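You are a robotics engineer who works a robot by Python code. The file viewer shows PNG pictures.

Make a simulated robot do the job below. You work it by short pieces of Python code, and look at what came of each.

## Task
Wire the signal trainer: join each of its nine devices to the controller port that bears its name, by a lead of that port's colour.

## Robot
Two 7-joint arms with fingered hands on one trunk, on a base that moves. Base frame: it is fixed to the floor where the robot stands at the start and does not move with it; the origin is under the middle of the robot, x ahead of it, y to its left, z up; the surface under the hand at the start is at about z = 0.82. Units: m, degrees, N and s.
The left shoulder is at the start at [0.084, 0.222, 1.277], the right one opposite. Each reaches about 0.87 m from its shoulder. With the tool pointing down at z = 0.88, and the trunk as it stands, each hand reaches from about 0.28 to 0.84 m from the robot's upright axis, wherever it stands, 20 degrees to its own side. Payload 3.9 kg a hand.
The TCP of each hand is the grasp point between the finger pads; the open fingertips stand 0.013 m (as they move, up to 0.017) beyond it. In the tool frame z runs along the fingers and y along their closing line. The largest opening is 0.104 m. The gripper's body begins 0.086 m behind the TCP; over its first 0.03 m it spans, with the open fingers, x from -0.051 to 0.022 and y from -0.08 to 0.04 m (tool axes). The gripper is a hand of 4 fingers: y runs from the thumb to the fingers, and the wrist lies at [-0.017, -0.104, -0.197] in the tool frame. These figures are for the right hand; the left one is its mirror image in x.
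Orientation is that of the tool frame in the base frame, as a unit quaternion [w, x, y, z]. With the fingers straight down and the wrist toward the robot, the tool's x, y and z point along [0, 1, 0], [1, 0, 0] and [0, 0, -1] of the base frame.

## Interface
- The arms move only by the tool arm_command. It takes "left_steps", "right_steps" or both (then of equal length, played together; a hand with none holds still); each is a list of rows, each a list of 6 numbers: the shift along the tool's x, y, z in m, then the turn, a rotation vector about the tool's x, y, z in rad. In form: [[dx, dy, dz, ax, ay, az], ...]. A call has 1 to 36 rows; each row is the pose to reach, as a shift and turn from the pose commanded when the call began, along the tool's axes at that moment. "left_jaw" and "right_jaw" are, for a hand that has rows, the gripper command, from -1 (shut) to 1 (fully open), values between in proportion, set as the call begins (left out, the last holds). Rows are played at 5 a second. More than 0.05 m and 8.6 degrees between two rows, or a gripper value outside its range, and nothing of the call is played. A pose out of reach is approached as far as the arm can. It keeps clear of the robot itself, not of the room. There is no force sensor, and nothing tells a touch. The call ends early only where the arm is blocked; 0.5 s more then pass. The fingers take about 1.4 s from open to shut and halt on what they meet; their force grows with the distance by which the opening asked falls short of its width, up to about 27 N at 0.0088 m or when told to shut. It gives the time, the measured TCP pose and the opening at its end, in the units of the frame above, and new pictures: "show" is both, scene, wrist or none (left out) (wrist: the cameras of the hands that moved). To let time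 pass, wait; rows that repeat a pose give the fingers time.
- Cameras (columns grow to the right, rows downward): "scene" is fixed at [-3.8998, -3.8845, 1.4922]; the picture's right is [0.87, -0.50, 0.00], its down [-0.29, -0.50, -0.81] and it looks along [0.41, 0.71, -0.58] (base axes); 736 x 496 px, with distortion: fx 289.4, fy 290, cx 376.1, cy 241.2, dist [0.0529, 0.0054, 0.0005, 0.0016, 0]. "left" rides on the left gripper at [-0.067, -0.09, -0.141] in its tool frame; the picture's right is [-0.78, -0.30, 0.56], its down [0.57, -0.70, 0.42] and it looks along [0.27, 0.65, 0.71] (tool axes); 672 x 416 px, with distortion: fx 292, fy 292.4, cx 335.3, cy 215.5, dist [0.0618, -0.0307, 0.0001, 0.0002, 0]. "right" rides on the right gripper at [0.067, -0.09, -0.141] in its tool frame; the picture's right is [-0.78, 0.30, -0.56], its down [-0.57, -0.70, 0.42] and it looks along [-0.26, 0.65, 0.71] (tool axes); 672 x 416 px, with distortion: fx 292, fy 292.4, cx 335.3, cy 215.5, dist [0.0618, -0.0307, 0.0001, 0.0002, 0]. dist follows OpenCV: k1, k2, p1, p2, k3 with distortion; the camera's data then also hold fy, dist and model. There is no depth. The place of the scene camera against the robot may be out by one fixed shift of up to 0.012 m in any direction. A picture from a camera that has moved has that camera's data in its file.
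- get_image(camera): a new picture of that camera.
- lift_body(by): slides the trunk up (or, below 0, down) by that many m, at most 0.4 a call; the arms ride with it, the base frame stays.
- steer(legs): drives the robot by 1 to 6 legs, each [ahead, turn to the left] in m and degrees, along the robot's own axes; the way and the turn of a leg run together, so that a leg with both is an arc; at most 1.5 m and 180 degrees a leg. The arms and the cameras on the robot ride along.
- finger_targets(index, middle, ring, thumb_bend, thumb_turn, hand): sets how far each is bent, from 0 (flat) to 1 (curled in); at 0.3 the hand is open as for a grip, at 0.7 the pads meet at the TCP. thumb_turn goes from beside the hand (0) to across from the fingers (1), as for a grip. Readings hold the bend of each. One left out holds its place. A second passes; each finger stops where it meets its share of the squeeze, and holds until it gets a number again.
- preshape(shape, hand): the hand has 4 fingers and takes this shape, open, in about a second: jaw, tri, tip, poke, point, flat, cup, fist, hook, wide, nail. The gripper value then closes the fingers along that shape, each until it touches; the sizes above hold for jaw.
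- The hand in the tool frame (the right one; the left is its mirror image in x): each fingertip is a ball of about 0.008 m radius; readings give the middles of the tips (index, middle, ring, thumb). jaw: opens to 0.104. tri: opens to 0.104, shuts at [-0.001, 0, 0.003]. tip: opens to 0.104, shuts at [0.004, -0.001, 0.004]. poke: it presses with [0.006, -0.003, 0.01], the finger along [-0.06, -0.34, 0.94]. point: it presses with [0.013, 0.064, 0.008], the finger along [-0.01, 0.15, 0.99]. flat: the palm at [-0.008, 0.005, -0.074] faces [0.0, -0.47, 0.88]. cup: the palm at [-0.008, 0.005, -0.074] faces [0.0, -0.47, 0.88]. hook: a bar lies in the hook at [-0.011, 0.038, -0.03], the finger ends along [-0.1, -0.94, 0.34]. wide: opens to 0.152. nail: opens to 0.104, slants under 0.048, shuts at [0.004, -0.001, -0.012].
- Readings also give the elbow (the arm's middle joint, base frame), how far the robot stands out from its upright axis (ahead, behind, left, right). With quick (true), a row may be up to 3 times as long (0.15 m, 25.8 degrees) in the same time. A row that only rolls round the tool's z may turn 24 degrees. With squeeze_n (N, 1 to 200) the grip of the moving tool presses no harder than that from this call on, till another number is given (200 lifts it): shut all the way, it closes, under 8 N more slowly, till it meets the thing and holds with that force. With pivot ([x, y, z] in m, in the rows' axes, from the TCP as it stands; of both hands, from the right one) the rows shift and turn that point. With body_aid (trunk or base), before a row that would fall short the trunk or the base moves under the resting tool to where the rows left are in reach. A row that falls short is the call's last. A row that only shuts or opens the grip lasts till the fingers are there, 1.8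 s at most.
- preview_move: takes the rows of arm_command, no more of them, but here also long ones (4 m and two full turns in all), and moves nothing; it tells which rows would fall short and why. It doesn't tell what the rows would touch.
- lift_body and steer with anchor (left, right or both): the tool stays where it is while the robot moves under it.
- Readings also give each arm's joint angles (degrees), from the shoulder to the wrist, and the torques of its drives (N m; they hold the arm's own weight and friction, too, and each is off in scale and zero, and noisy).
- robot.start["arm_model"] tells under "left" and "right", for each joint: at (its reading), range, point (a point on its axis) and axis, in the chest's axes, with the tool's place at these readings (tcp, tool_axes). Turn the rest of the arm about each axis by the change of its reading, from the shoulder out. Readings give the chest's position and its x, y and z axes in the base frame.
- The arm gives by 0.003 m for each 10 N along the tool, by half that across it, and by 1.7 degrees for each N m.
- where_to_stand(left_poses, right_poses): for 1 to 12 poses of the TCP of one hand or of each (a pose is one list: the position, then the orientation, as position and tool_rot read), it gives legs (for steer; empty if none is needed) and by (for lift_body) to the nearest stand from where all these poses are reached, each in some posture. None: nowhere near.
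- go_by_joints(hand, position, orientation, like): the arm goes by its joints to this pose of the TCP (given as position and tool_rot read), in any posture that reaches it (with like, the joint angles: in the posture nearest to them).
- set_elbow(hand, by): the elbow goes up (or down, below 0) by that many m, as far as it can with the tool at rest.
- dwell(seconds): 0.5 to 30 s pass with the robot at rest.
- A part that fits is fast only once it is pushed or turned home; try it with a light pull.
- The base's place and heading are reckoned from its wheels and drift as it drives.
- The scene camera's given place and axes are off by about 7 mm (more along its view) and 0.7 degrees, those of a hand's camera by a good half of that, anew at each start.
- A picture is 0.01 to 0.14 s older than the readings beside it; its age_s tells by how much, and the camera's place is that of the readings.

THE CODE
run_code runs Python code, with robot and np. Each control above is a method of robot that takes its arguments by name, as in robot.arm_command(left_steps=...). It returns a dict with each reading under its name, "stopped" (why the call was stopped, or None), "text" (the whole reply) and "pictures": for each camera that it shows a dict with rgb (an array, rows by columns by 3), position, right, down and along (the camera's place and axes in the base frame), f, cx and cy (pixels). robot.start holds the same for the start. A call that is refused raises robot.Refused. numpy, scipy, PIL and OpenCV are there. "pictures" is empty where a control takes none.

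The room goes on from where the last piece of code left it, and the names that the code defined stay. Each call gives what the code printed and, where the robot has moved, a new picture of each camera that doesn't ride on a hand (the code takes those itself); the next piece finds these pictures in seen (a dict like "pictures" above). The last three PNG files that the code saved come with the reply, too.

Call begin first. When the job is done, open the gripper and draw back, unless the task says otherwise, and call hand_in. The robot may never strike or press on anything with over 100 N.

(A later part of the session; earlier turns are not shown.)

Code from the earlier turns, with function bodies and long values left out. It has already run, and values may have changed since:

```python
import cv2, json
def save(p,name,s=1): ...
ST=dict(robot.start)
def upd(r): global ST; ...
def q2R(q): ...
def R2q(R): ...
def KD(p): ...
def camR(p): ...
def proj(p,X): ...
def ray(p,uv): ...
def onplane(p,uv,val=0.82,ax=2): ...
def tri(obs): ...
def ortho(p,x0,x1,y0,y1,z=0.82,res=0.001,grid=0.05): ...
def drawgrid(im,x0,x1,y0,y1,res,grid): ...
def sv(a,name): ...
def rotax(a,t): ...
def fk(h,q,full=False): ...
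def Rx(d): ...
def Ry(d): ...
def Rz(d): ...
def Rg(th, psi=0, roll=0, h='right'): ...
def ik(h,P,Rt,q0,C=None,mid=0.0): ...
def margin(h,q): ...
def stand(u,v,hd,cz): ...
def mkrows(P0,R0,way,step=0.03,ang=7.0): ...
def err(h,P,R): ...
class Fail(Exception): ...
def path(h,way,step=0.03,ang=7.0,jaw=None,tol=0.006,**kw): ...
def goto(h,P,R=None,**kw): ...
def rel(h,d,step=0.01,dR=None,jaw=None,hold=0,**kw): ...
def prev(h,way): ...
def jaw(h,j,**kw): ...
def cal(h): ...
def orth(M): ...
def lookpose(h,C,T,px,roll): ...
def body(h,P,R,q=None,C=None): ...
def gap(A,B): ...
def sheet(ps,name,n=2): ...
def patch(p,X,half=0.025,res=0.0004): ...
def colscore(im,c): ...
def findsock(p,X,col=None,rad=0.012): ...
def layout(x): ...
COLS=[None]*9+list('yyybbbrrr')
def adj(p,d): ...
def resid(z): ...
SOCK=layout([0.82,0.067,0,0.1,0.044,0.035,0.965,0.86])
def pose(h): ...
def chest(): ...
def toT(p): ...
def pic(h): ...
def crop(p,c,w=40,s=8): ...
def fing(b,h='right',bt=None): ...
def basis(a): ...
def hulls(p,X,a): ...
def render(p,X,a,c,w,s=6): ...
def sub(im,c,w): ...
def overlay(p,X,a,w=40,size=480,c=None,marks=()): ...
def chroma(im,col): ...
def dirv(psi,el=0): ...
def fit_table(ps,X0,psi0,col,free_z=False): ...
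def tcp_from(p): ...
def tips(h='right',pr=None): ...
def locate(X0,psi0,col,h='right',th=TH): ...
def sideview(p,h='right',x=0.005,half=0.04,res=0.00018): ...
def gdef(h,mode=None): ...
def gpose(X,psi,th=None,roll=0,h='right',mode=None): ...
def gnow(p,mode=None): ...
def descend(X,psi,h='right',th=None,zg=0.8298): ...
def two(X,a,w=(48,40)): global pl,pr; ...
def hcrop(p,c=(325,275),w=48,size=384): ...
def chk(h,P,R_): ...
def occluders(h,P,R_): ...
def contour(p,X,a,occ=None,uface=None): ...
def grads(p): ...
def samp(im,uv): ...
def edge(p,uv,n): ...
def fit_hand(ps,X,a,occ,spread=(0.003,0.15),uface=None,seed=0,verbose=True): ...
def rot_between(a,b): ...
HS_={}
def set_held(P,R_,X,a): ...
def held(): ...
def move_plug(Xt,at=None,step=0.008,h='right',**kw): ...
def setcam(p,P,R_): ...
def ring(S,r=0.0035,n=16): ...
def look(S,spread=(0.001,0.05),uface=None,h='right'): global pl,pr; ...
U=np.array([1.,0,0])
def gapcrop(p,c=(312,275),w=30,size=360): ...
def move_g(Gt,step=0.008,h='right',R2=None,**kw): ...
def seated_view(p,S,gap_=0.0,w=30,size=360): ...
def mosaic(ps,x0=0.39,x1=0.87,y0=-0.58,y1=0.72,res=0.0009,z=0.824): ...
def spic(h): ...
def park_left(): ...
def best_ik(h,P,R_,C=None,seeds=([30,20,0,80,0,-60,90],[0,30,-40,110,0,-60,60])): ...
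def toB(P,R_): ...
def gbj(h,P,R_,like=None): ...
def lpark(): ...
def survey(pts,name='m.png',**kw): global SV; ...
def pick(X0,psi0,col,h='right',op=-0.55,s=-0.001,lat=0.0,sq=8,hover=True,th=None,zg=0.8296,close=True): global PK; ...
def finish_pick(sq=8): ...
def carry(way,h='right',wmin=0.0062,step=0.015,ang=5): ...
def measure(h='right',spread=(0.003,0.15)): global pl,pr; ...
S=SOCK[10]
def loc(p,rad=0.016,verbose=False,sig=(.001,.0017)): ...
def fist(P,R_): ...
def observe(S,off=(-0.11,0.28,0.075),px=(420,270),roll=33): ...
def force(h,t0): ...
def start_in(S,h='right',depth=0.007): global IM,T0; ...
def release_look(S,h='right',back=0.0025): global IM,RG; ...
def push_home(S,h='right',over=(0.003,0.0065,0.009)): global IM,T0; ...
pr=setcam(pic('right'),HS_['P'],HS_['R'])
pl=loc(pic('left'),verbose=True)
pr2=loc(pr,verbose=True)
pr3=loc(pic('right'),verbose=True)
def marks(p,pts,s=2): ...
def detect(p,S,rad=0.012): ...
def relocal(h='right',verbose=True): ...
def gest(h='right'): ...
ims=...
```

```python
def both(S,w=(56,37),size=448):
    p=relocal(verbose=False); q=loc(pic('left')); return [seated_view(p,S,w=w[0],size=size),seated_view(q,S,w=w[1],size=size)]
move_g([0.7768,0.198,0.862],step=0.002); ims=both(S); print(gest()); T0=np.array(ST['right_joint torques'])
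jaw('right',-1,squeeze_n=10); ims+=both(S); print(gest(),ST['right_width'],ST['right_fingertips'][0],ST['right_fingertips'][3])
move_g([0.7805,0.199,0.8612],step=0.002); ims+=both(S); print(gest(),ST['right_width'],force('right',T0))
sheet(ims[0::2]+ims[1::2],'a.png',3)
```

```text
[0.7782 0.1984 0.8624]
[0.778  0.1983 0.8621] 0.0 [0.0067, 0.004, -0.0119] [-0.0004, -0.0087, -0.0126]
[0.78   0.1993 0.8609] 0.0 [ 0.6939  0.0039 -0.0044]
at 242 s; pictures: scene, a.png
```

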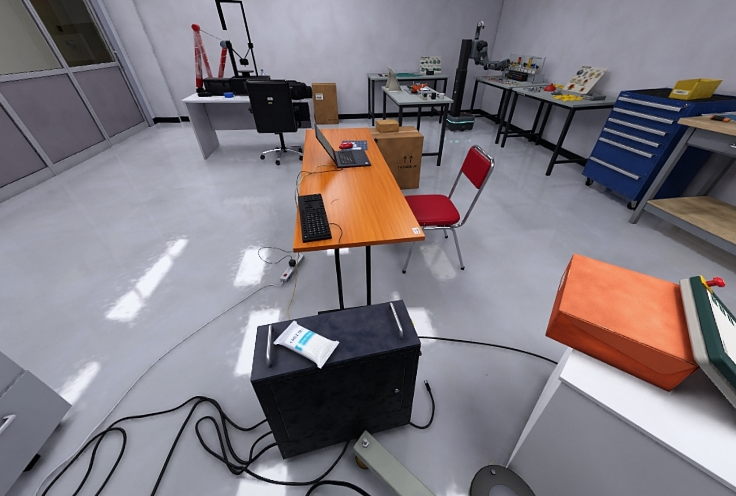

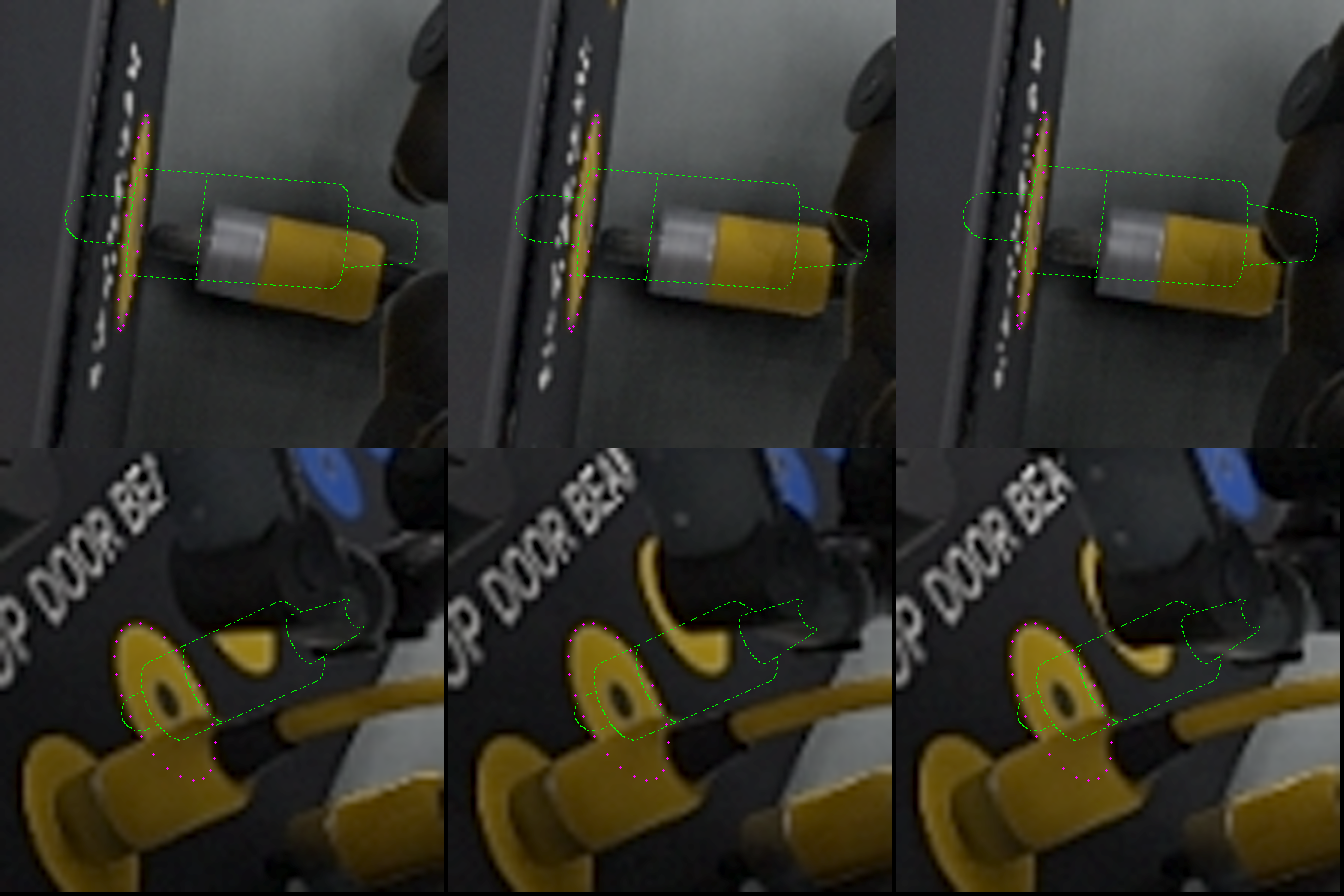

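```python
rel('right',[-0.02,0,0.04]); jaw('right',-0.55); rel('right',[-0.03,0,0.03],step=0.02)
def park_left():
    P,R_=pose('left'); P2,R2=lpark(); goto('left',[min(P[0],0.70),P[1]+0.08,max(P[2]+0.03,0.96)],step=0.04); goto('left',P2,R2,step=0.04,ang=8); print('left',np.round(ST['left_joint angles']))
SV=[spic('left'),spic('right')]
park_left()
for P,R_ in [([0.66,0.12,0.98],Rg(0,70)),([0.58,0.12,0.97],Rg(-10,90)),([0.60,0.3,0.96],Rg(-10,90))]:
    goto('right',P,R_,step=0.04,ang=8); SV.append(spic('right'))
sv(mosaic(SV,0.39,0.87,-0.15,0.72,0.0006),'m.png'); sheet(SV[2:4],'a.png')
```

```text
left [-17.  70.   9. 132.  61. -58.  39.]
at 256 s; pictures: scene, m.png, a.png
```

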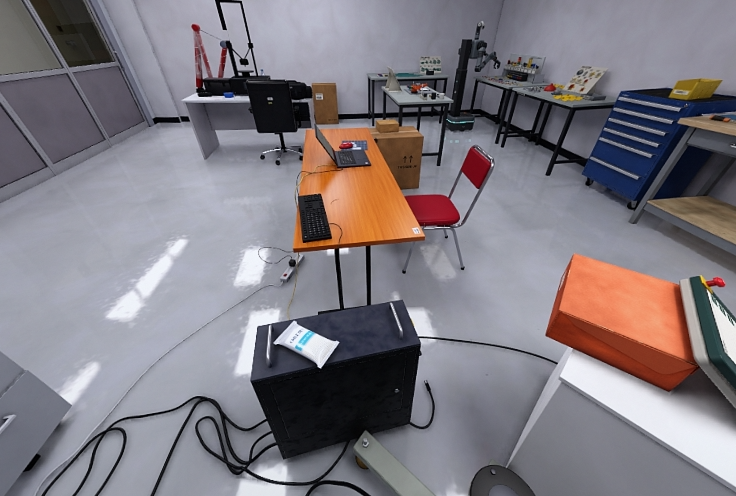

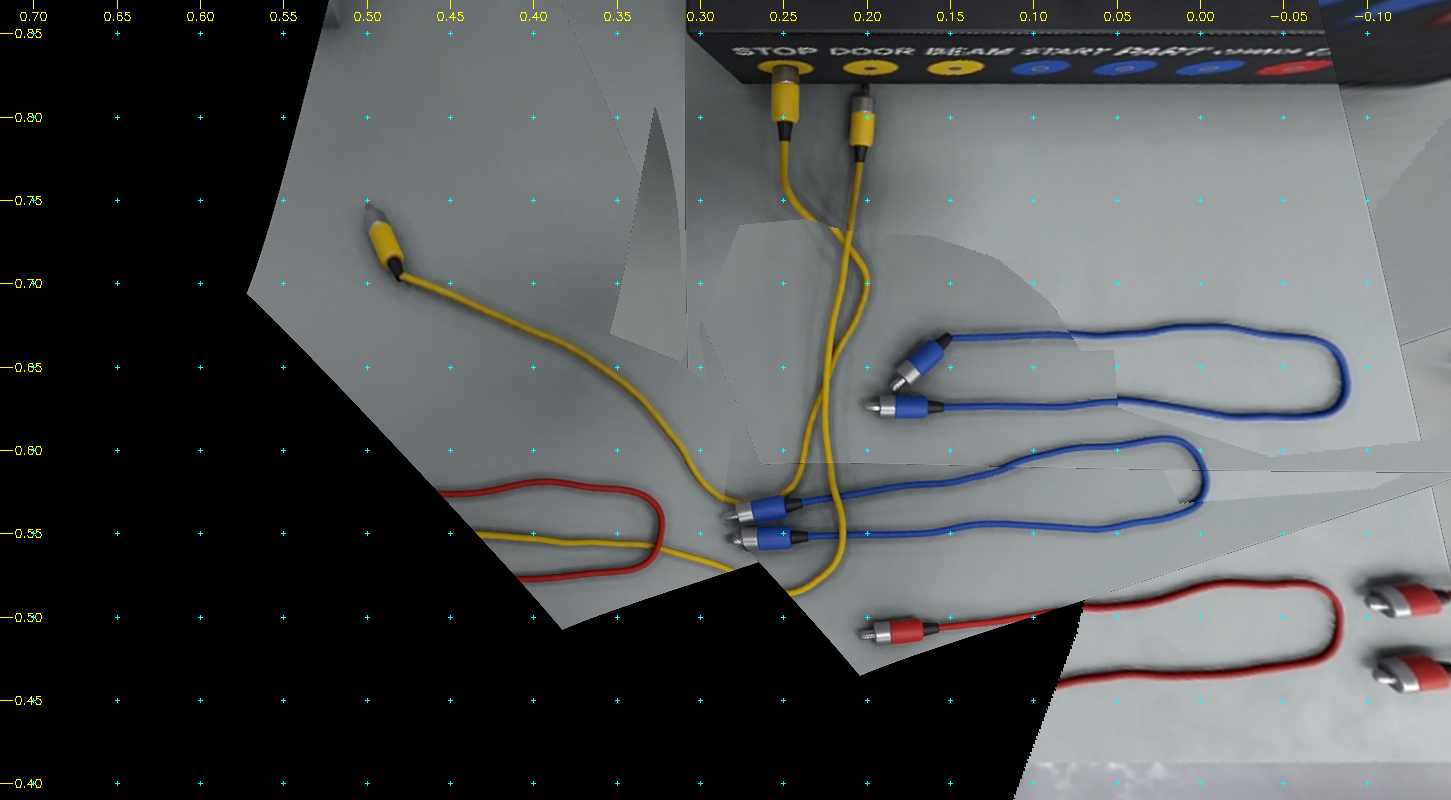

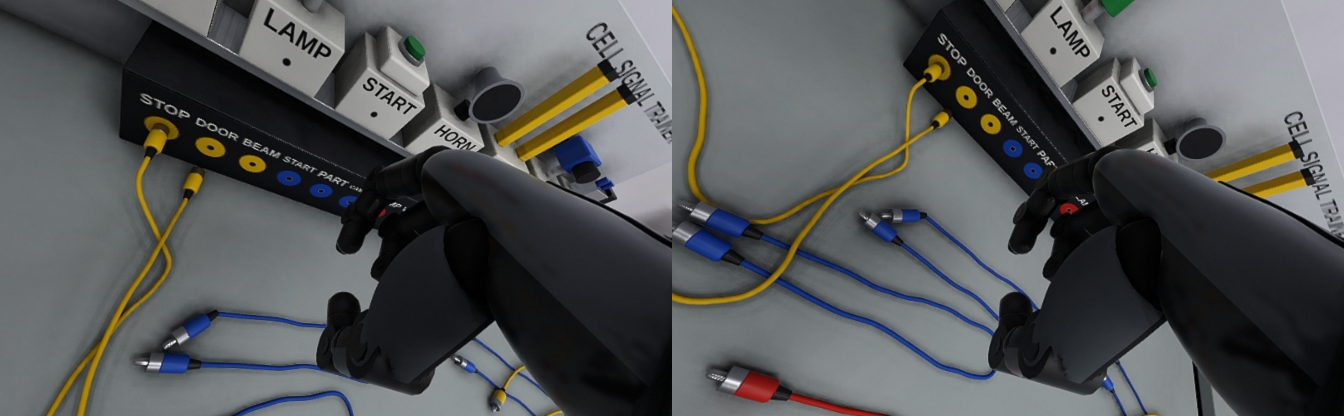

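```python
r=upd(robot.preshape(shape='point',hand='right')); print(r['right_fingertips'],r['right_bend'])
def tpose(X,R_,h='right'): return np.array(X,float)-R_@np.array(ST[h+'_fingertips'][0]),R_
Rp=Ry(-3)@Rg(0,90)
goto('right',*tpose([0.76,0.20,0.93],Rp),step=0.04,ang=8); goto('right',*tpose([0.785,0.2205,0.875],Rp))
P,R_=lookpose('left',[0.66,0.50,0.93],[0.78,0.22,0.85],(420,270),25); goto('left',P+[-0.05,0.03,0.03],R_,step=0.04,ang=8); goto('left',P,R_)
pr=loc(pic('right'),verbose=True); pl=loc(pic('left'),verbose=True); print(tips('right',pr))
sheet([pr,pl],'a.png')
X,a,psi=fit_table([pl],(0.793,0.203,0.8268),0,'y'); print(X,psi)
```

```text
[[0.0127, 0.0647, -0.0002], [-0.0108, -0.0083, -0.0504], [-0.0298, -0.0102, -0.0568], [0.0213, 0.032, -0.0272]] [0.28, 0.96, 0.97, 0.96, 0.83]
right loc [2, 3] [-0.2 -0.2 -1.5  0.3 -0.   0.2] res 0.03
left loc [3, 4, 12] [-1.2 -0.1  1.1  0.4 -1.1  0.9] res 0.24
[[0.7852 0.2221 0.8761]
 [0.7134 0.1975 0.9276]
 [0.7116 0.179  0.9335]
 [0.7518 0.2274 0.9005]]
[0.7932 0.2016 0.8268] -2.997912737602619
at 265 s; pictures: scene, a.png
```

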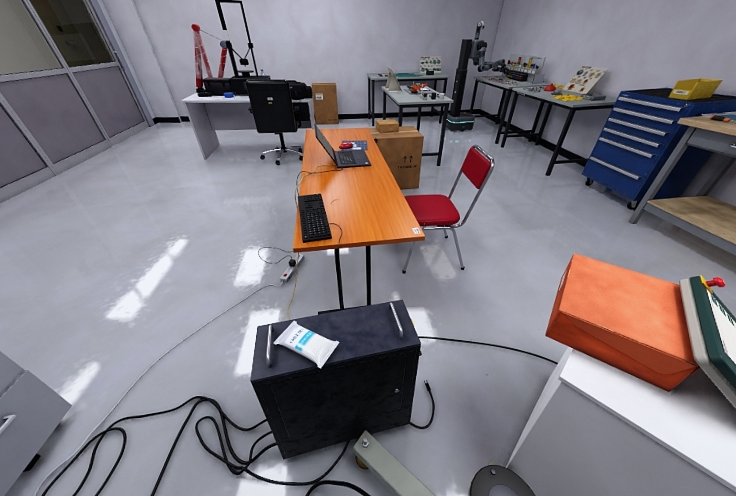

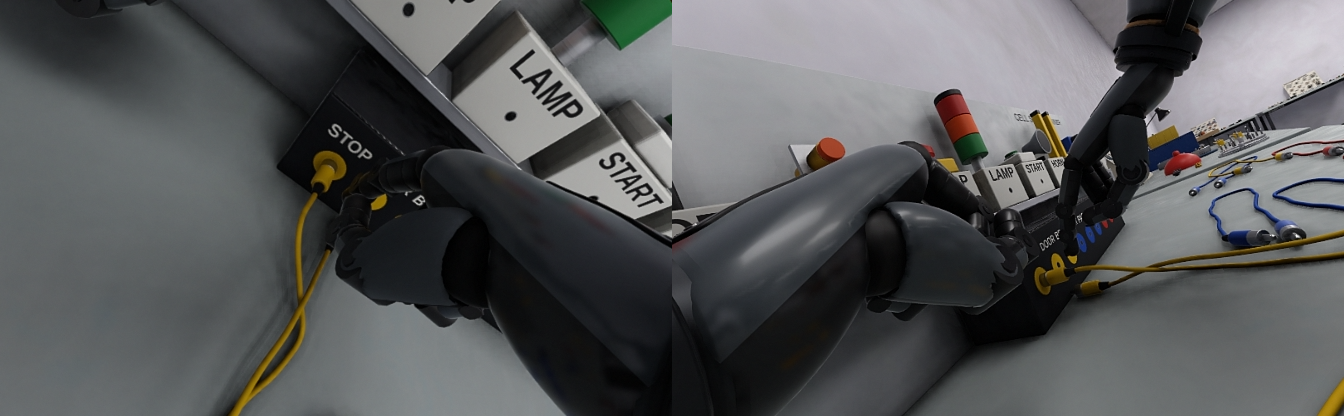

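```python
rel('right',[0,0,0.03],step=0.015)
r=upd(robot.finger_targets(thumb_bend=0.35,thumb_turn=0.5,hand='right')); print(r['right_fingertips'],r['right_bend'])
pr=loc(pic('right'),verbose=True); t=tips('right',pr); print(t)
if t[3][2]-t[0][2]>0.038:
    rel('right',np.array([0.789,0.2195,0.85])-t[0],step=0.01)
    pr=loc(pic('right'),verbose=True); t=tips('right',pr); print(t[0]); a1=pic('left')
    rel('right',np.array([0.789,0.2195,0.8322])-t[0],step=0.006); a2=pic('left')
    rel('right',[-0.004,-0.052,0],step=0.006); a3=pic('left')
    rel('right',[-0.003,0.004,0.05],step=0.012); a4=pic('left')
    sheet([a1,a2,a3,a4],'a.png')
else: sheet([pr,pic('left')],'a.png')
```

```text
[[0.0128, 0.062, -0.0002], [-0.0112, -0.0071, -0.0554], [-0.0297, -0.0087, -0.0615], [0.0358, -0.0041, -0.0034]] [0.3, 1.0, 1.0, 0.78, 0.73]
right loc [2, 3] [-0.5 -0.3  0.1  0.2 -0.4  0.1] res 0.02
[[0.7864 0.222  0.9057]
 [0.7146 0.1975 0.9572]
 [0.7128 0.1789 0.9631]
 [0.7201 0.2448 0.9057]]
at 267 s; pictures: scene, a.png
```

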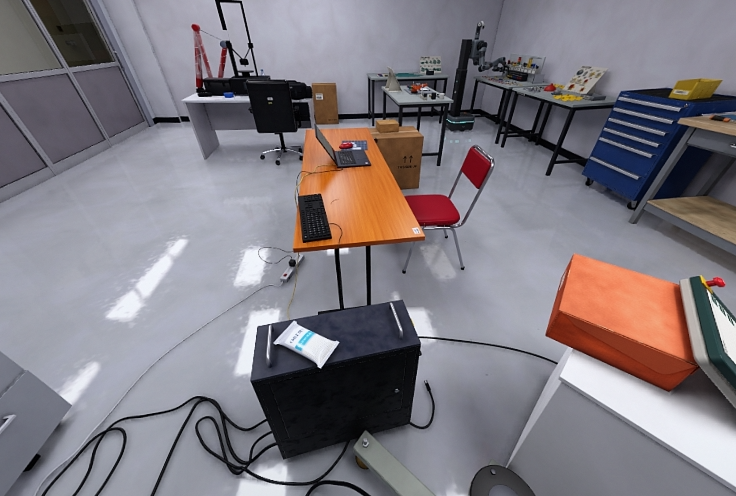

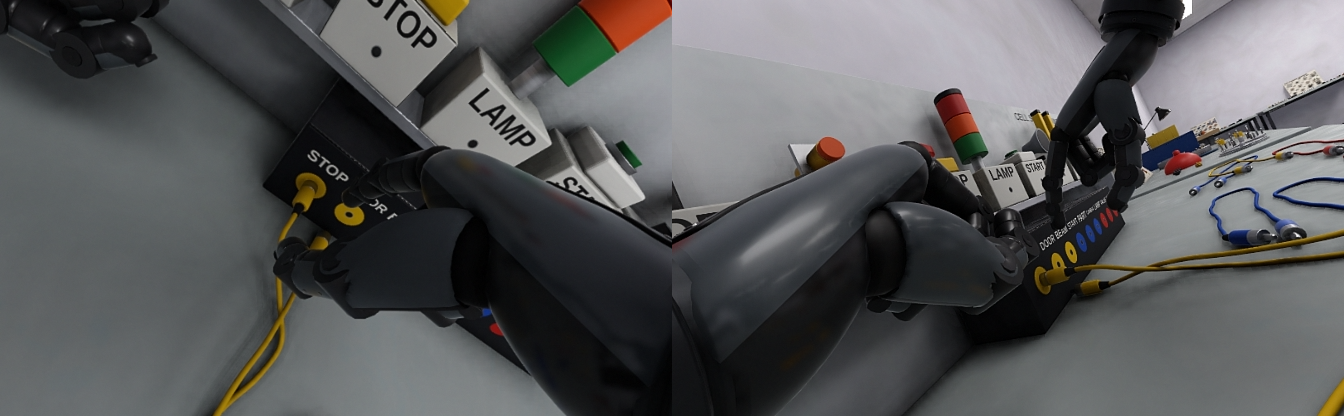

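```python
for tb,tt in ((0.1,0.3),(0.0,0.0)):
    upd(robot.finger_targets(thumb_bend=tb,thumb_turn=tt,hand='right')); r=upd(robot.dwell(seconds=1.5)); print(tb,tt,r['right_fingertips'],r['right_bend']); print(tips('right'))
sheet([pic('right'),pic('left')],'a.png')
```

```text
0.1 0.3 [[0.0128, 0.062, -0.0002], [-0.0112, -0.0071, -0.0554], [-0.0297, -0.0087, -0.0615], [0.0861, -0.0629, -0.0403]] [0.3, 1.0, 1.0, 0.16, 0.36]
[[0.7869 0.2209 0.9055]
 [0.7152 0.1961 0.9569]
 [0.7133 0.1775 0.9627]
 [0.6598 0.2933 0.9397]]
0.0 0.0 [[0.0128, 0.062, -0.0002], [-0.0112, -0.0071, -0.0554], [-0.0297, -0.0087, -0.0615], [0.1078, -0.0436, -0.0875]] [0.3, 1.0, 1.0, 0.09, 0.0]
[[0.7869 0.2209 0.9055]
 [0.7152 0.1961 0.9569]
 [0.7133 0.1775 0.9627]
 [0.6765 0.3147 0.988 ]]
at 273 s; pictures: scene, a.png
```

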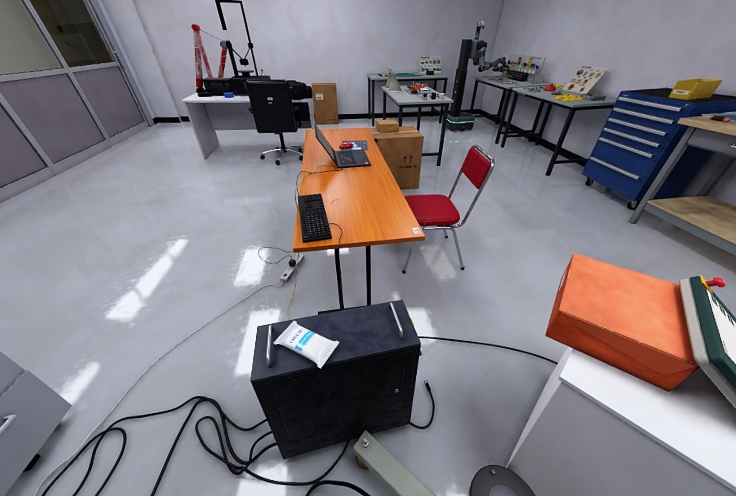

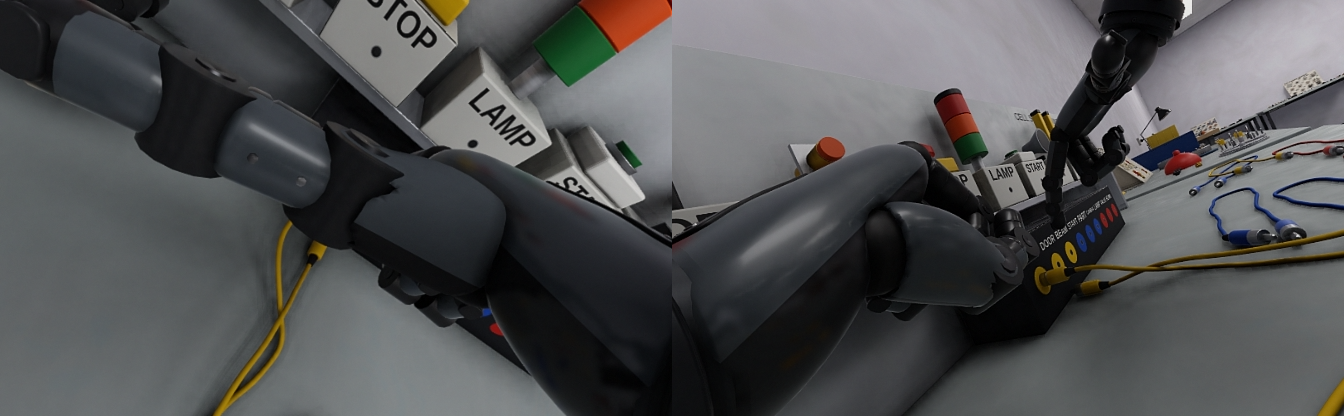

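```python
pr=loc(pic('right'),verbose=True); t=tips('right',pr); print(t[0])
rel('right',np.array([0.789,0.2195,0.85])-t[0],step=0.01)
pr=loc(pic('right'),verbose=True); t2=tips('right',pr); print(t2[0]); a1=pic('left')
rel('right',np.array([0.789,0.2195,0.8325])-(t2[0]+[0.789,0.2195,0.85])/2,step=0.006); a2=pic('left')
rel('right',[-0.004,-0.052,0],step=0.006); a3=pic('left')
rel('right',[-0.003,0.004,0.06],step=0.012); a4=pic('left')
sheet([cv2.resize(x['rgb'][170:370,320:620],(600,400),interpolation=cv2.INTER_CUBIC) for x in (a1,a2,a3,a4)],'a.png')
```

```text
right loc [2, 3] [-0.5 -0.3  0.1  0.2 -0.4  0.1] res 0.02
[0.7864 0.222  0.9057]
right loc [3, 4] [-0.4 -0.8 -1.2  0.5 -0.2  0.5] res 0.05
[0.7885 0.2172 0.8479]
at 279 s; pictures: scene, a.png
```

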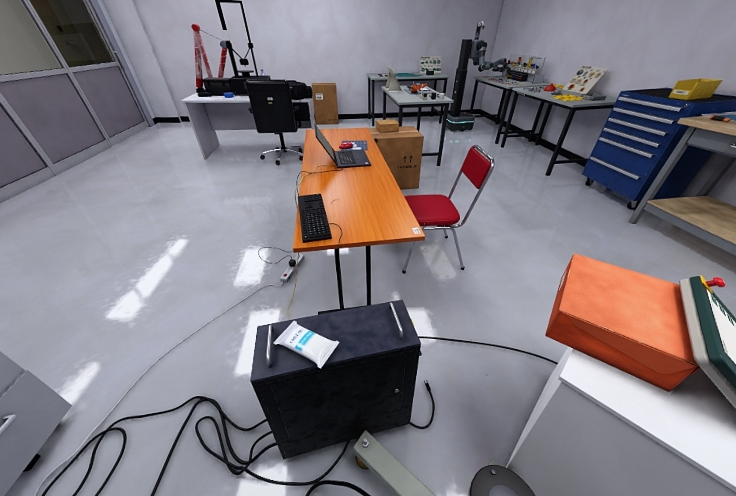

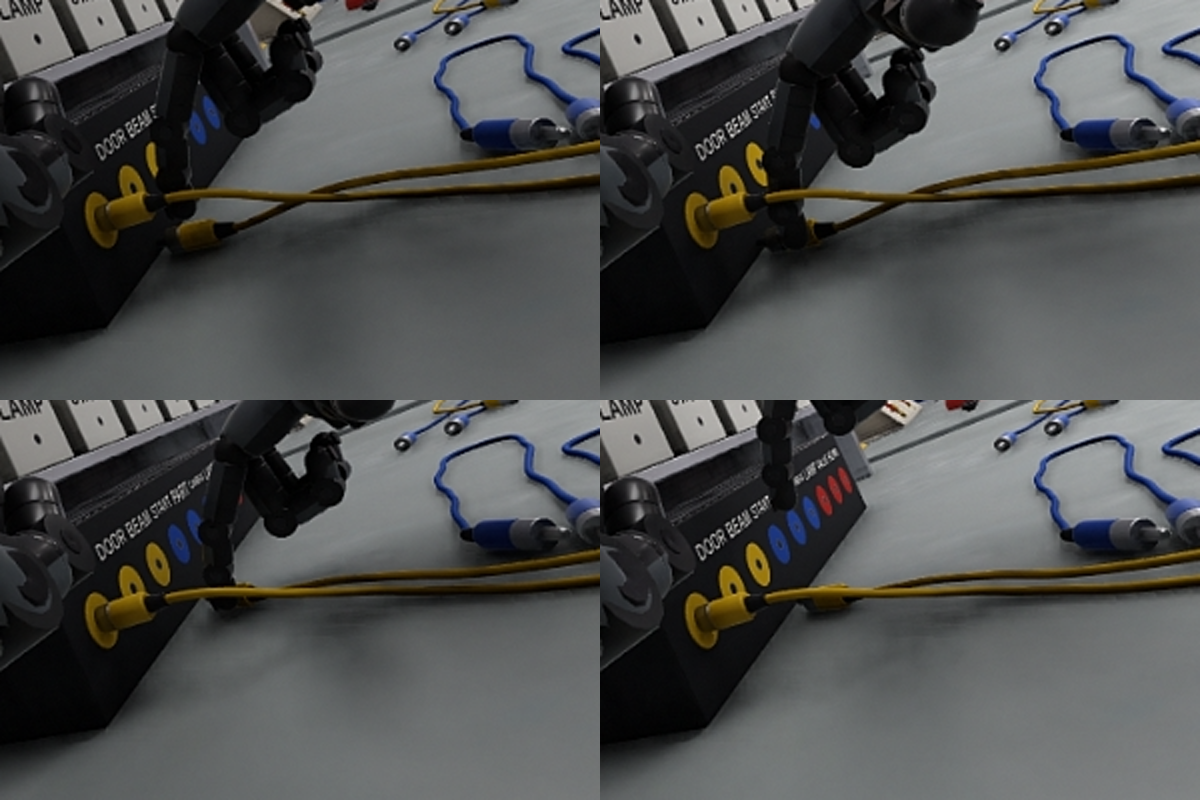

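```python
goto('right',pose('right')[0]+[-0.01,-0.02,0.03])
upd(robot.preshape(shape='nail',hand='right')); upd(robot.dwell(seconds=1)); jaw('right',-0.55); print(ST['right_fingertips'])
goto('left',pose('left')[0]+[-0.03,0.08,0.02])
goto('right',*gpose([0.73,0.15,0.90],10),step=0.03,ang=7)
pr=spic('right'); pl=spic('left'); sheet([pr,pl],'a.png'); sv(mosaic([pr,pl],0.6,0.87,0.0,0.35,0.0004),'m.png')
```

```text
[[0.009, 0.0173, -0.0123], [-0.0108, -0.0032, -0.0473], [-0.0302, -0.0069, -0.0547], [0.001, -0.0202, -0.0126]]
at 289 s; pictures: scene, a.png, m.png
```

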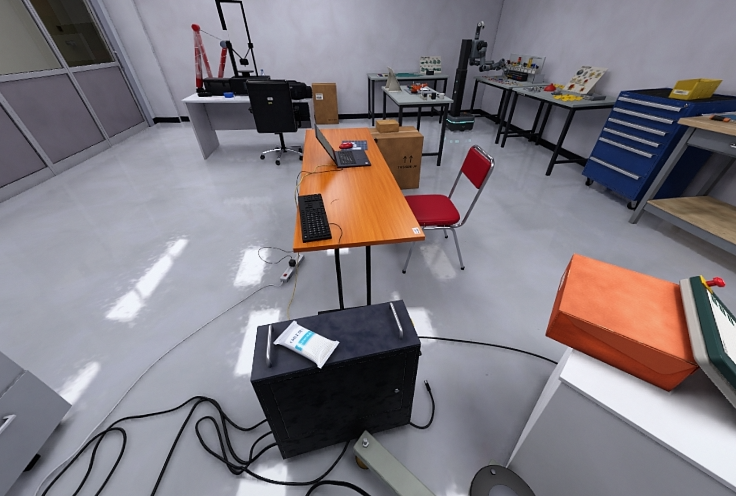

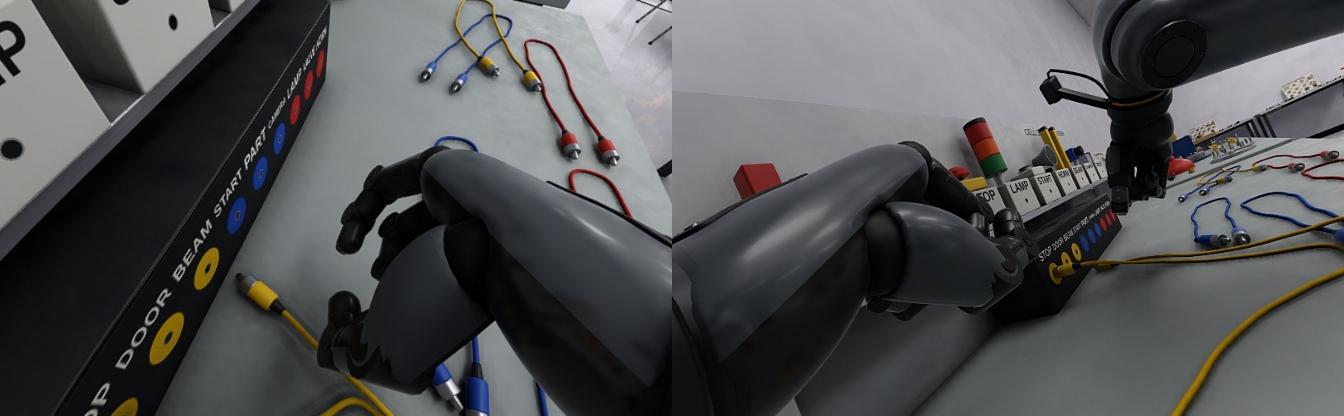

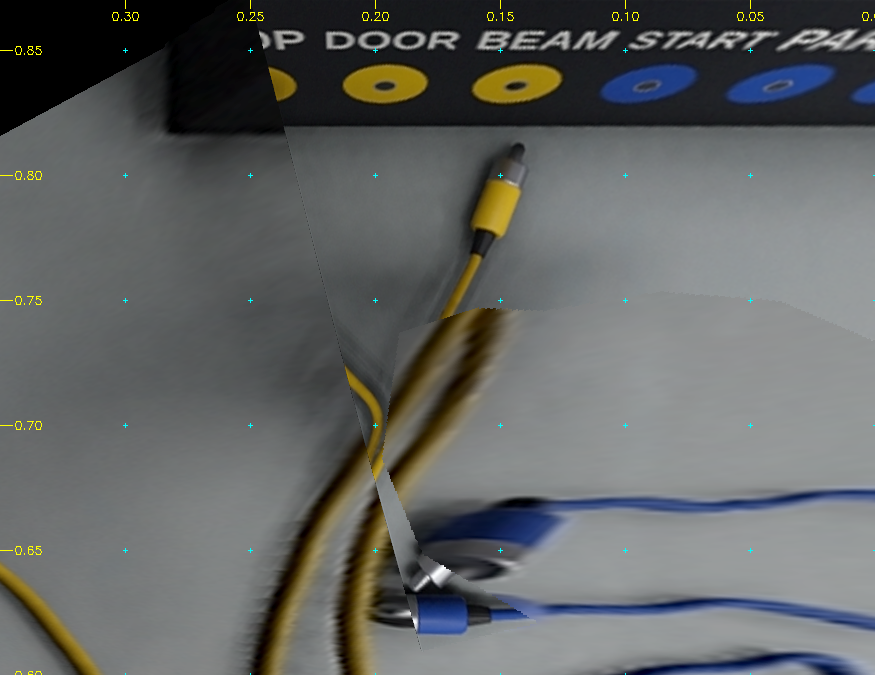

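```python
goto('right',*gpose([0.74,0.15,0.872],5))
p=loc(pic('right'),verbose=True); X,a,psi=fit_table([p],(0.786,0.153,0.8268),-20,'y'); print(X,psi)
HS_['P'],HS_['R']=tcp_from(p); Gt=X-a*0.016
move_g([Gt[0],Gt[1],0.85],0.012); move_g([Gt[0],Gt[1],0.832],0.006); i1=hcrop(pic('right'),(320,272),60,480)
move_g([Gt[0],Gt[1]-0.026,0.832],0.005); i2=hcrop(pic('right'),(320,272),60,480)
move_g([Gt[0],Gt[1]-0.02,0.832],0.005); move_g([Gt[0],Gt[1]-0.02,0.86],0.01); move_g([Gt[0]-0.025,Gt[1]-0.02,0.872],0.015)
p=loc(pic('right'),verbose=True); X,a,psi=fit_table([p],(0.786,0.143,0.8268),0,'y'); print(X,psi)
sheet([i1,i2,overlay(p,X,a,60)],'a.png',3)
```

```text
right loc [10, 11, 12, 13, 14, 15] [ 1.2 -0.8 -0.   0.5  0.8  0.6] res 0.05
[0.7855 0.1531 0.8268] -22.374431335828554
right loc [10, 11, 12, 13, 14, 15] [ 1.  -0.5 -0.   0.9  1.3  1. ] res 0.08
[0.7856 0.1413 0.8268] -21.086587090582903
at 296 s; pictures: scene, a.png
```

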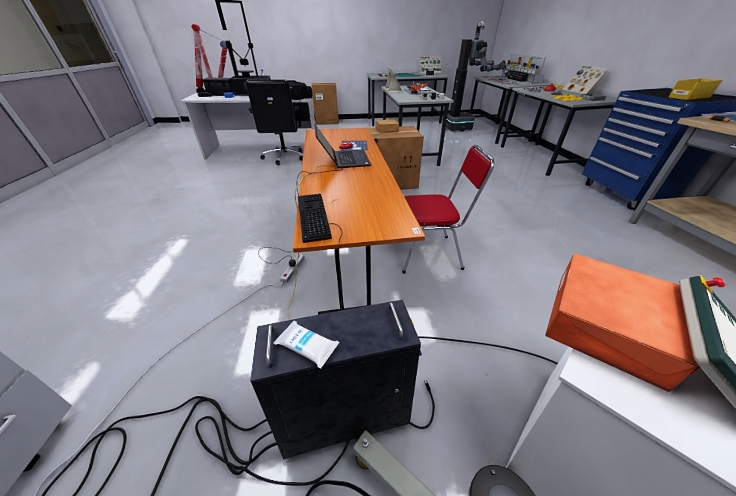

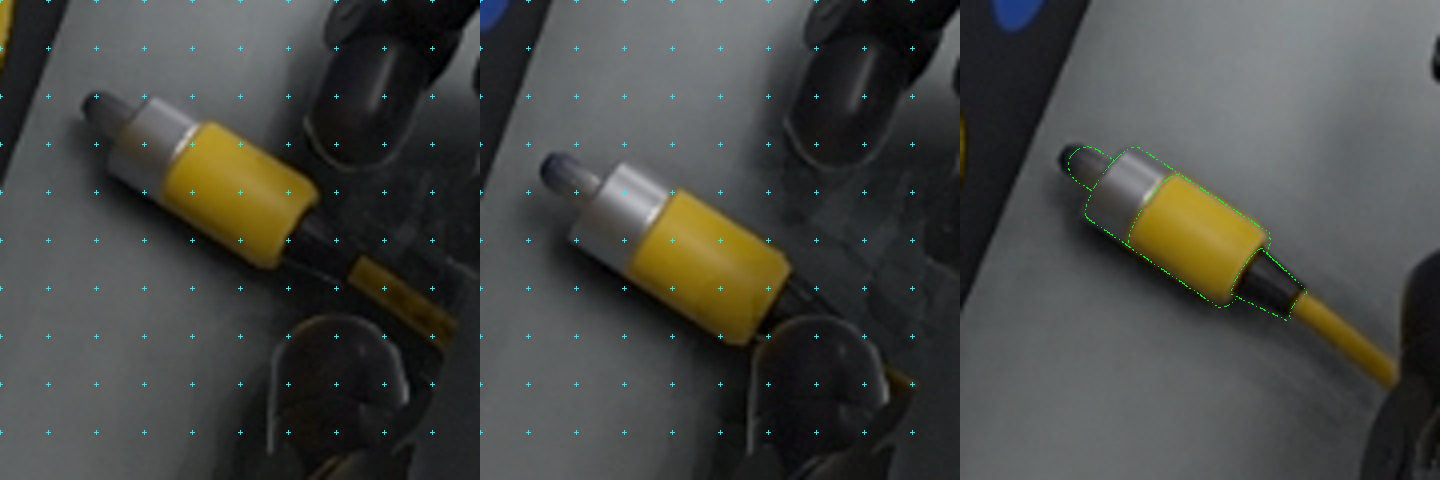

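```python
HS_['P'],HS_['R']=tcp_from(p); Gt=X-a*0.001; R2=gpose(X,-2)[1]
move_g([Gt[0],Gt[1],0.85],0.012,R2=R2); relocal(); move_g([Gt[0],Gt[1],0.838],0.006); i1=hcrop(pic('right'),(335,272),45,360)
move_g([Gt[0],Gt[1],0.8296],0.004); i2=hcrop(pic('right'),(335,272),45,360); print(ST['right_joint angles'])
PK=dict(X=X,a=a,psi=psi,ims=[i1,i2],h='right',col='y'); finish_pick(8)
```

```text
right loc NONE
 reloc shift mm [ 0.6902 -0.3645  0.3621]
[14.9, 11.3, -16.3, 75.8, -24.0, -86.5, 136.9]
width 0.0131 0.0091 [0.0079, 0.0101, -0.0119] [-0.0001, -0.0162, -0.0125]
at 301 s; pictures: scene, a.png
```

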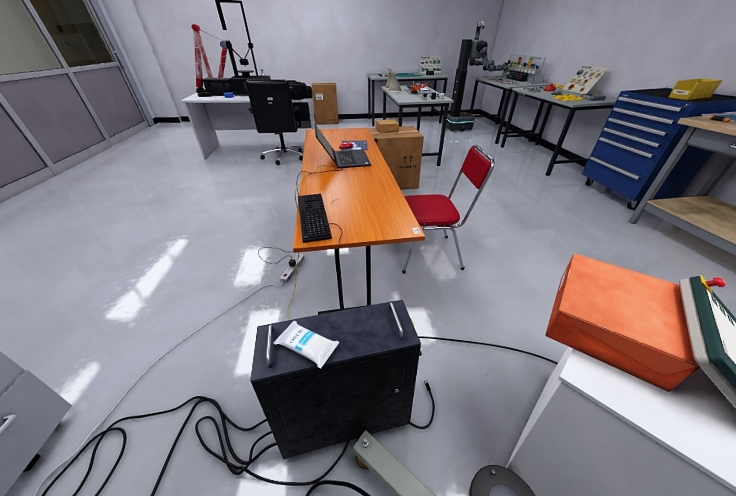

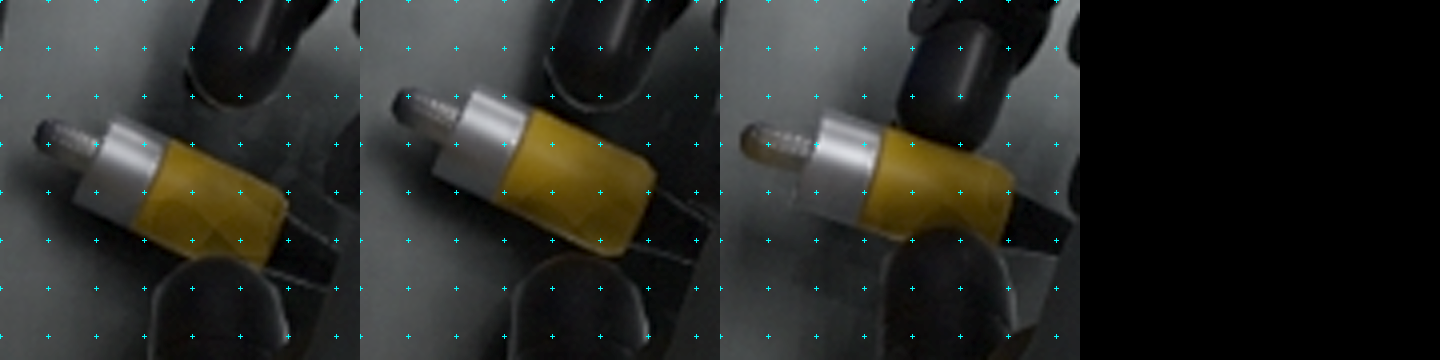

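```python
def refit(p,X0,a0,occ,uface=None,sd_depth=0.0003,sd_pitch=0.02,search=0.0015,pin=None):
    """single-view fit; depth along the view ray and tilt toward the camera stay near the prior (or the tip stays at depth of pin)"""
    rng=np.random.default_rng(0); X,a=X0.copy(),a0.copy(); d=(X-p['position']); d/=np.linalg.norm(d)
    e=np.cross(d,a); e/=np.linalg.norm(e); f=np.cross(a,e); t=np.cross(e,d)
    def mv(W,X,a,x):
        s=(W-X)@a; return W[None]+(x[:,0,None]*t+x[:,1,None]*e)[:,None,:]+s[None,:,None]*x[:,2,None,None]*e
    def app(X,a,x): a2=a+x[2]*e; return X+x[0]*t+x[1]*e,a2/np.linalg.norm(a2)
    W,n,L=contour(p,X,a,occ,uface); mu=np.zeros(3); cov=np.diag([search**2,search**2,(search*45)**2])
    for it in range(7):
        xs=rng.multivariate_normal(mu,cov,600); ed=edge(p,proj(p,mv(W,X,a,xs)),n[None]); sc=(ed/(ed+12)).sum(1)
        top=xs[np.argsort(-sc)[:30]]; mu=top.mean(0); cov=np.cov(top.T)*1.2+np.diag([1e-8,1e-8,1.6e-5])
    X,a=app(X,a,mu); ts=np.linspace(-1.5,1.5,25)
    for it in range(3):
        W,n,L=contour(p,X,a,occ,uface); uv=proj(p,W); ed=edge(p,uv[:,None]+ts[None,:,None]*n[:,None],n[:,None]); k=ed.argmax(1); pk=ed.max(1); good=(k>0)&(k<24)&(pk>4)
        eps=np.array([1e-4,1e-4,5e-3]); J=(((proj(p,mv(W,X,a,np.diag(eps)))-uv[None])*n[None]).sum(2)/eps[:,None]).T[good]; b=ts[k][good]; wt=(pk/(pk+15))[good]; x=np.zeros(3)
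        for k in range(5):
            w=wt/(1+((J@x-b)/0.45)**2); x=np.linalg.solve(J.T@(J*w[:,None])+np.diag([1e4,1e4,10]),J.T@(w*b))
        X,a=app(X,a,x)
    return X,a,good.mean()
def look(S,h='right',update=False,tag=''):
    global pr,pl
    o='left' if h=='right' else 'right'
    pr=relocal(h,verbose=False); pl=loc(pic(o),sig=(.0015,.003)); X0,a0=held()
    X,a,q=refit(pr,X0,a0,occluders(h,HS_['P'],HS_['R']),S[0])
    print(tag,'lm',list(pr['obs']),'slip',((X-X0)*1000).round(1),'yaw %.1f pitch %.1f'%(np.degrees(np.arctan2(a[1],a[0])),np.degrees(np.arcsin(a[2]))),'tipc-sock',((X+a*0.0245-S)*1000).round(1),'gap %.1f'%((S[0]-(X+a*0.0185)[0])*1000),'w',ST[h+'_width'],'q %.2f'%q)
    if update: set_held(HS_['P'],HS_['R'],X,a)
    c=lambda p:np.round(proj(p,X+a*0.006)).astype(int)
    return X,a,[overlay(pr,X,a,45,360,c(pr),ring(S)),overlay(pl,X,a,36,360,c(pl),ring(S))]
S=SOCK[10]
if carry([([0.765,0.16,0.862],0,10),([0.748,0.196,0.865],6,20)]):
    observe(S); measure()
```

```text
[0.765, 0.16, 0.862] 0.0095 [ 10  14 -15  91 -13 -92 133]
[0.748, 0.196, 0.865] 0.0095 [  7  11 -13  99  -6 -92 126]
obs [0.7744 0.3338 0.9155] zmin 0.897 umax 0.820 gap 0.090
right loc [10, 11, 12, 13] [ 2.8 -0.1  0.6  0.1  0.8  0.7] res 0.06
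left loc [4, 11, 12] [ 0.4 -0.1  0.4 -0.3  0.7  0. ] res 0.06
 plug [0.7505 0.1988 0.8634] yaw -3.1 pitch 4.1 tip [0.7749 0.1975 0.8652] [(181, 213), (97, 104)] rms 0.50 sd [0.0522 0.0432 0.0844 0.169  0.3364]
  in grip (along,side,down) mm [ 1.7216 -1.1804  2.3756] angles [ 7.1818 -7.2961]
at 305 s; pictures: scene, c.png, a.png, b.png
```

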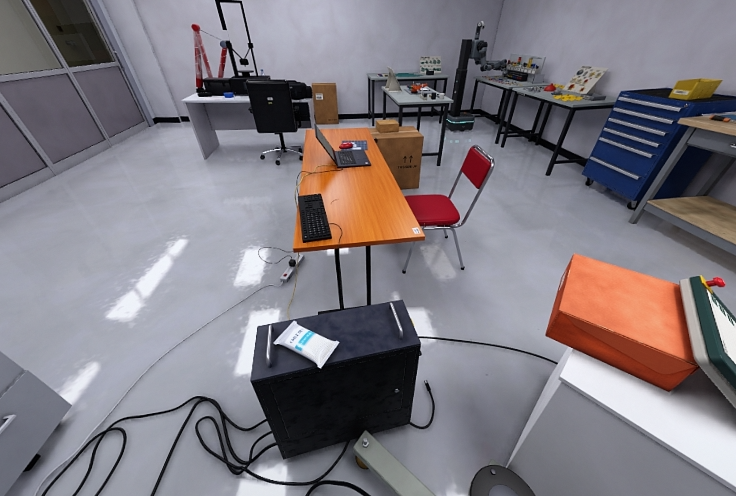

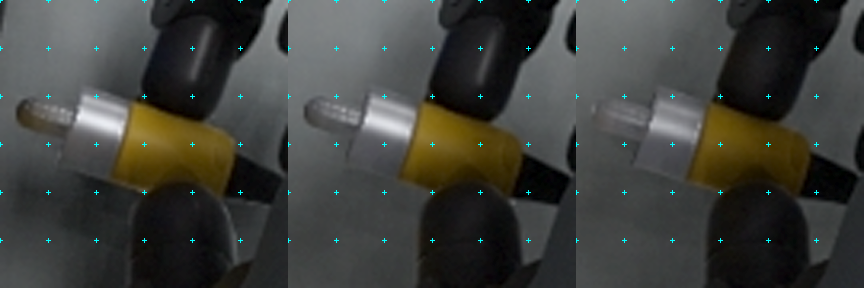

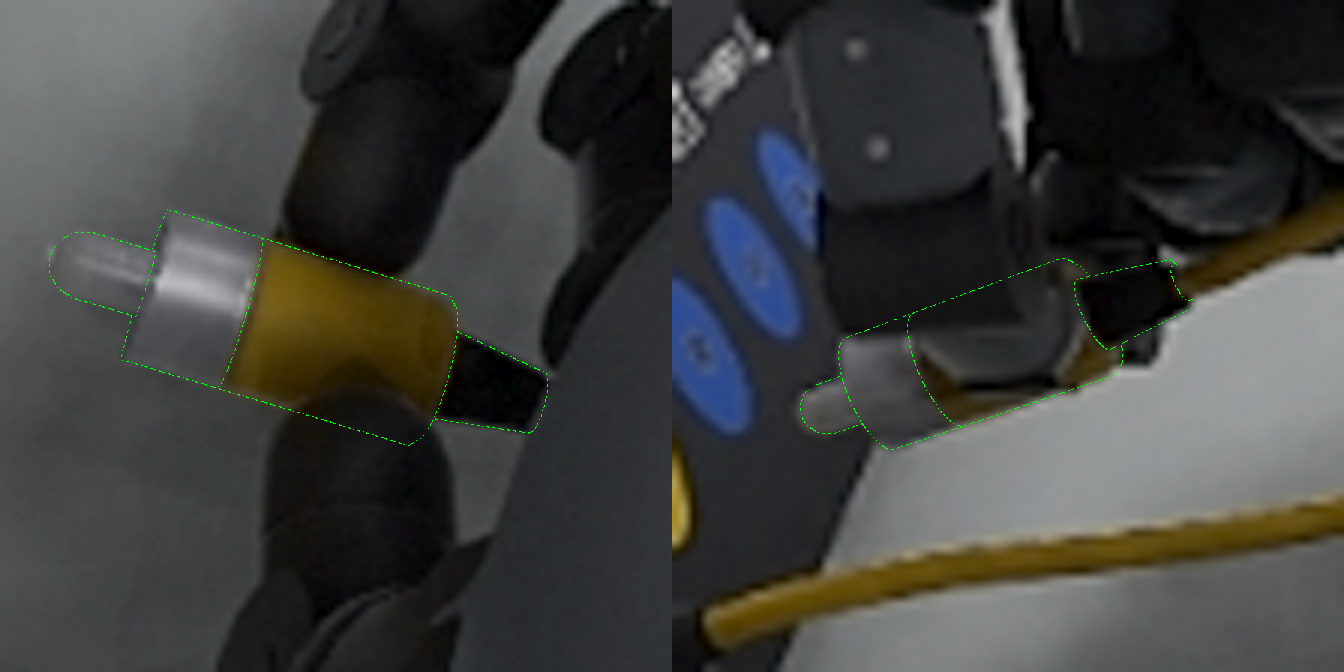

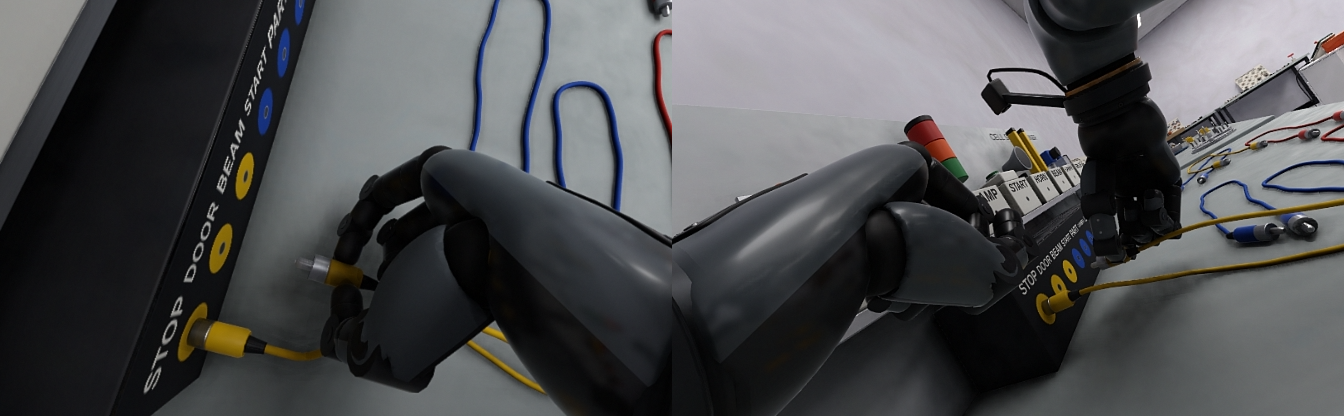

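```python
def line_up(S,h='right'):
    global IM,T0
    X,a=held(); move_plug([min(X[0],S[0]-0.05),S[1],S[2]],U,h=h); move_plug(S-U*0.033,h=h)
    for k in range(3):
        X,a,im=look(S,h,update=True,tag='pre'); e=X+a*0.0245-S
        if np.hypot(e[1],e[2])>0.005 or a[0]<np.cos(np.radians(10)): sheet(im,'a.png'); raise Fail('plug moved')
        if np.hypot(e[1],e[2])<0.0006 and a[0]>np.cos(np.radians(2)): break
        move_plug(S-U*0.032,U,h=h)
    IM=im; T0=np.array(ST[h+'_joint torques']); HS_['cmd']=held()[0][0]
def adv(S,du,h='right',lat=(0,0),tag='',**kw):
    global IM
    X,a=held(); move_plug(X+[du,lat[0],lat[1]],step=0.002,h=h,**kw); HS_['cmd']+=du; F=force(h,T0)
    X,a,im=look(S,h,tag='%s depth_cmd %.1f F %s'%(tag,(HS_['cmd']+0.0275-S[0])*1000,F.round(1))); IM+=im
    return X,a,F
def show(): 
    n=len(IM)//2; k=IM[-8:] if n>4 else IM; sheet(k[0::2]+k[1::2],'a.png',len(k)//2)
line_up(S)
X,a,F=adv(S,S[0]-0.0275+0.003-HS_['cmd']); X,a,F=adv(S,0.003)
jaw('right',-1,squeeze_n=18); X,a,F=adv(S,0.0,tag='sq18'); show()
```

```text
pre lm [3] slip [-0.1  0.   0. ] yaw -0.1 pitch -0.0 tipc-sock [-8.8 -0.6  0.8] gap 14.8 w 0.0095 q 0.93
pre lm [3] slip [-0.  0.  0.] yaw -0.1 pitch 0.0 tipc-sock [-7.7  0.2  0. ] gap 13.7 w 0.0095 q 0.95
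 depth_cmd 3.0 F [2.6 0.4 0.6] lm [3] slip [-1.6  0.2  0.2] yaw -1.3 pitch 0.1 tipc-sock [-2.4  0.2 -0.8] gap 8.4 w 0.0092 q 0.81
 depth_cmd 6.0 F [5.4 1.8 1.5] lm [3] slip [-2.7 -0.3  0.4] yaw 2.4 pitch -0.1 tipc-sock [-0.5  0.1 -0. ] gap 6.5 w 0.0088 q 0.81
sq18 depth_cmd 6.0 F [3.8 3.5 2.7] lm [3] slip [-2.8 -0.6  0.5] yaw 4.6 pitch -0.2 tipc-sock [-0.3  0.  -0.2] gap 6.3 w 0.0069 q 0.81
at 311 s; pictures: scene, a.png
```

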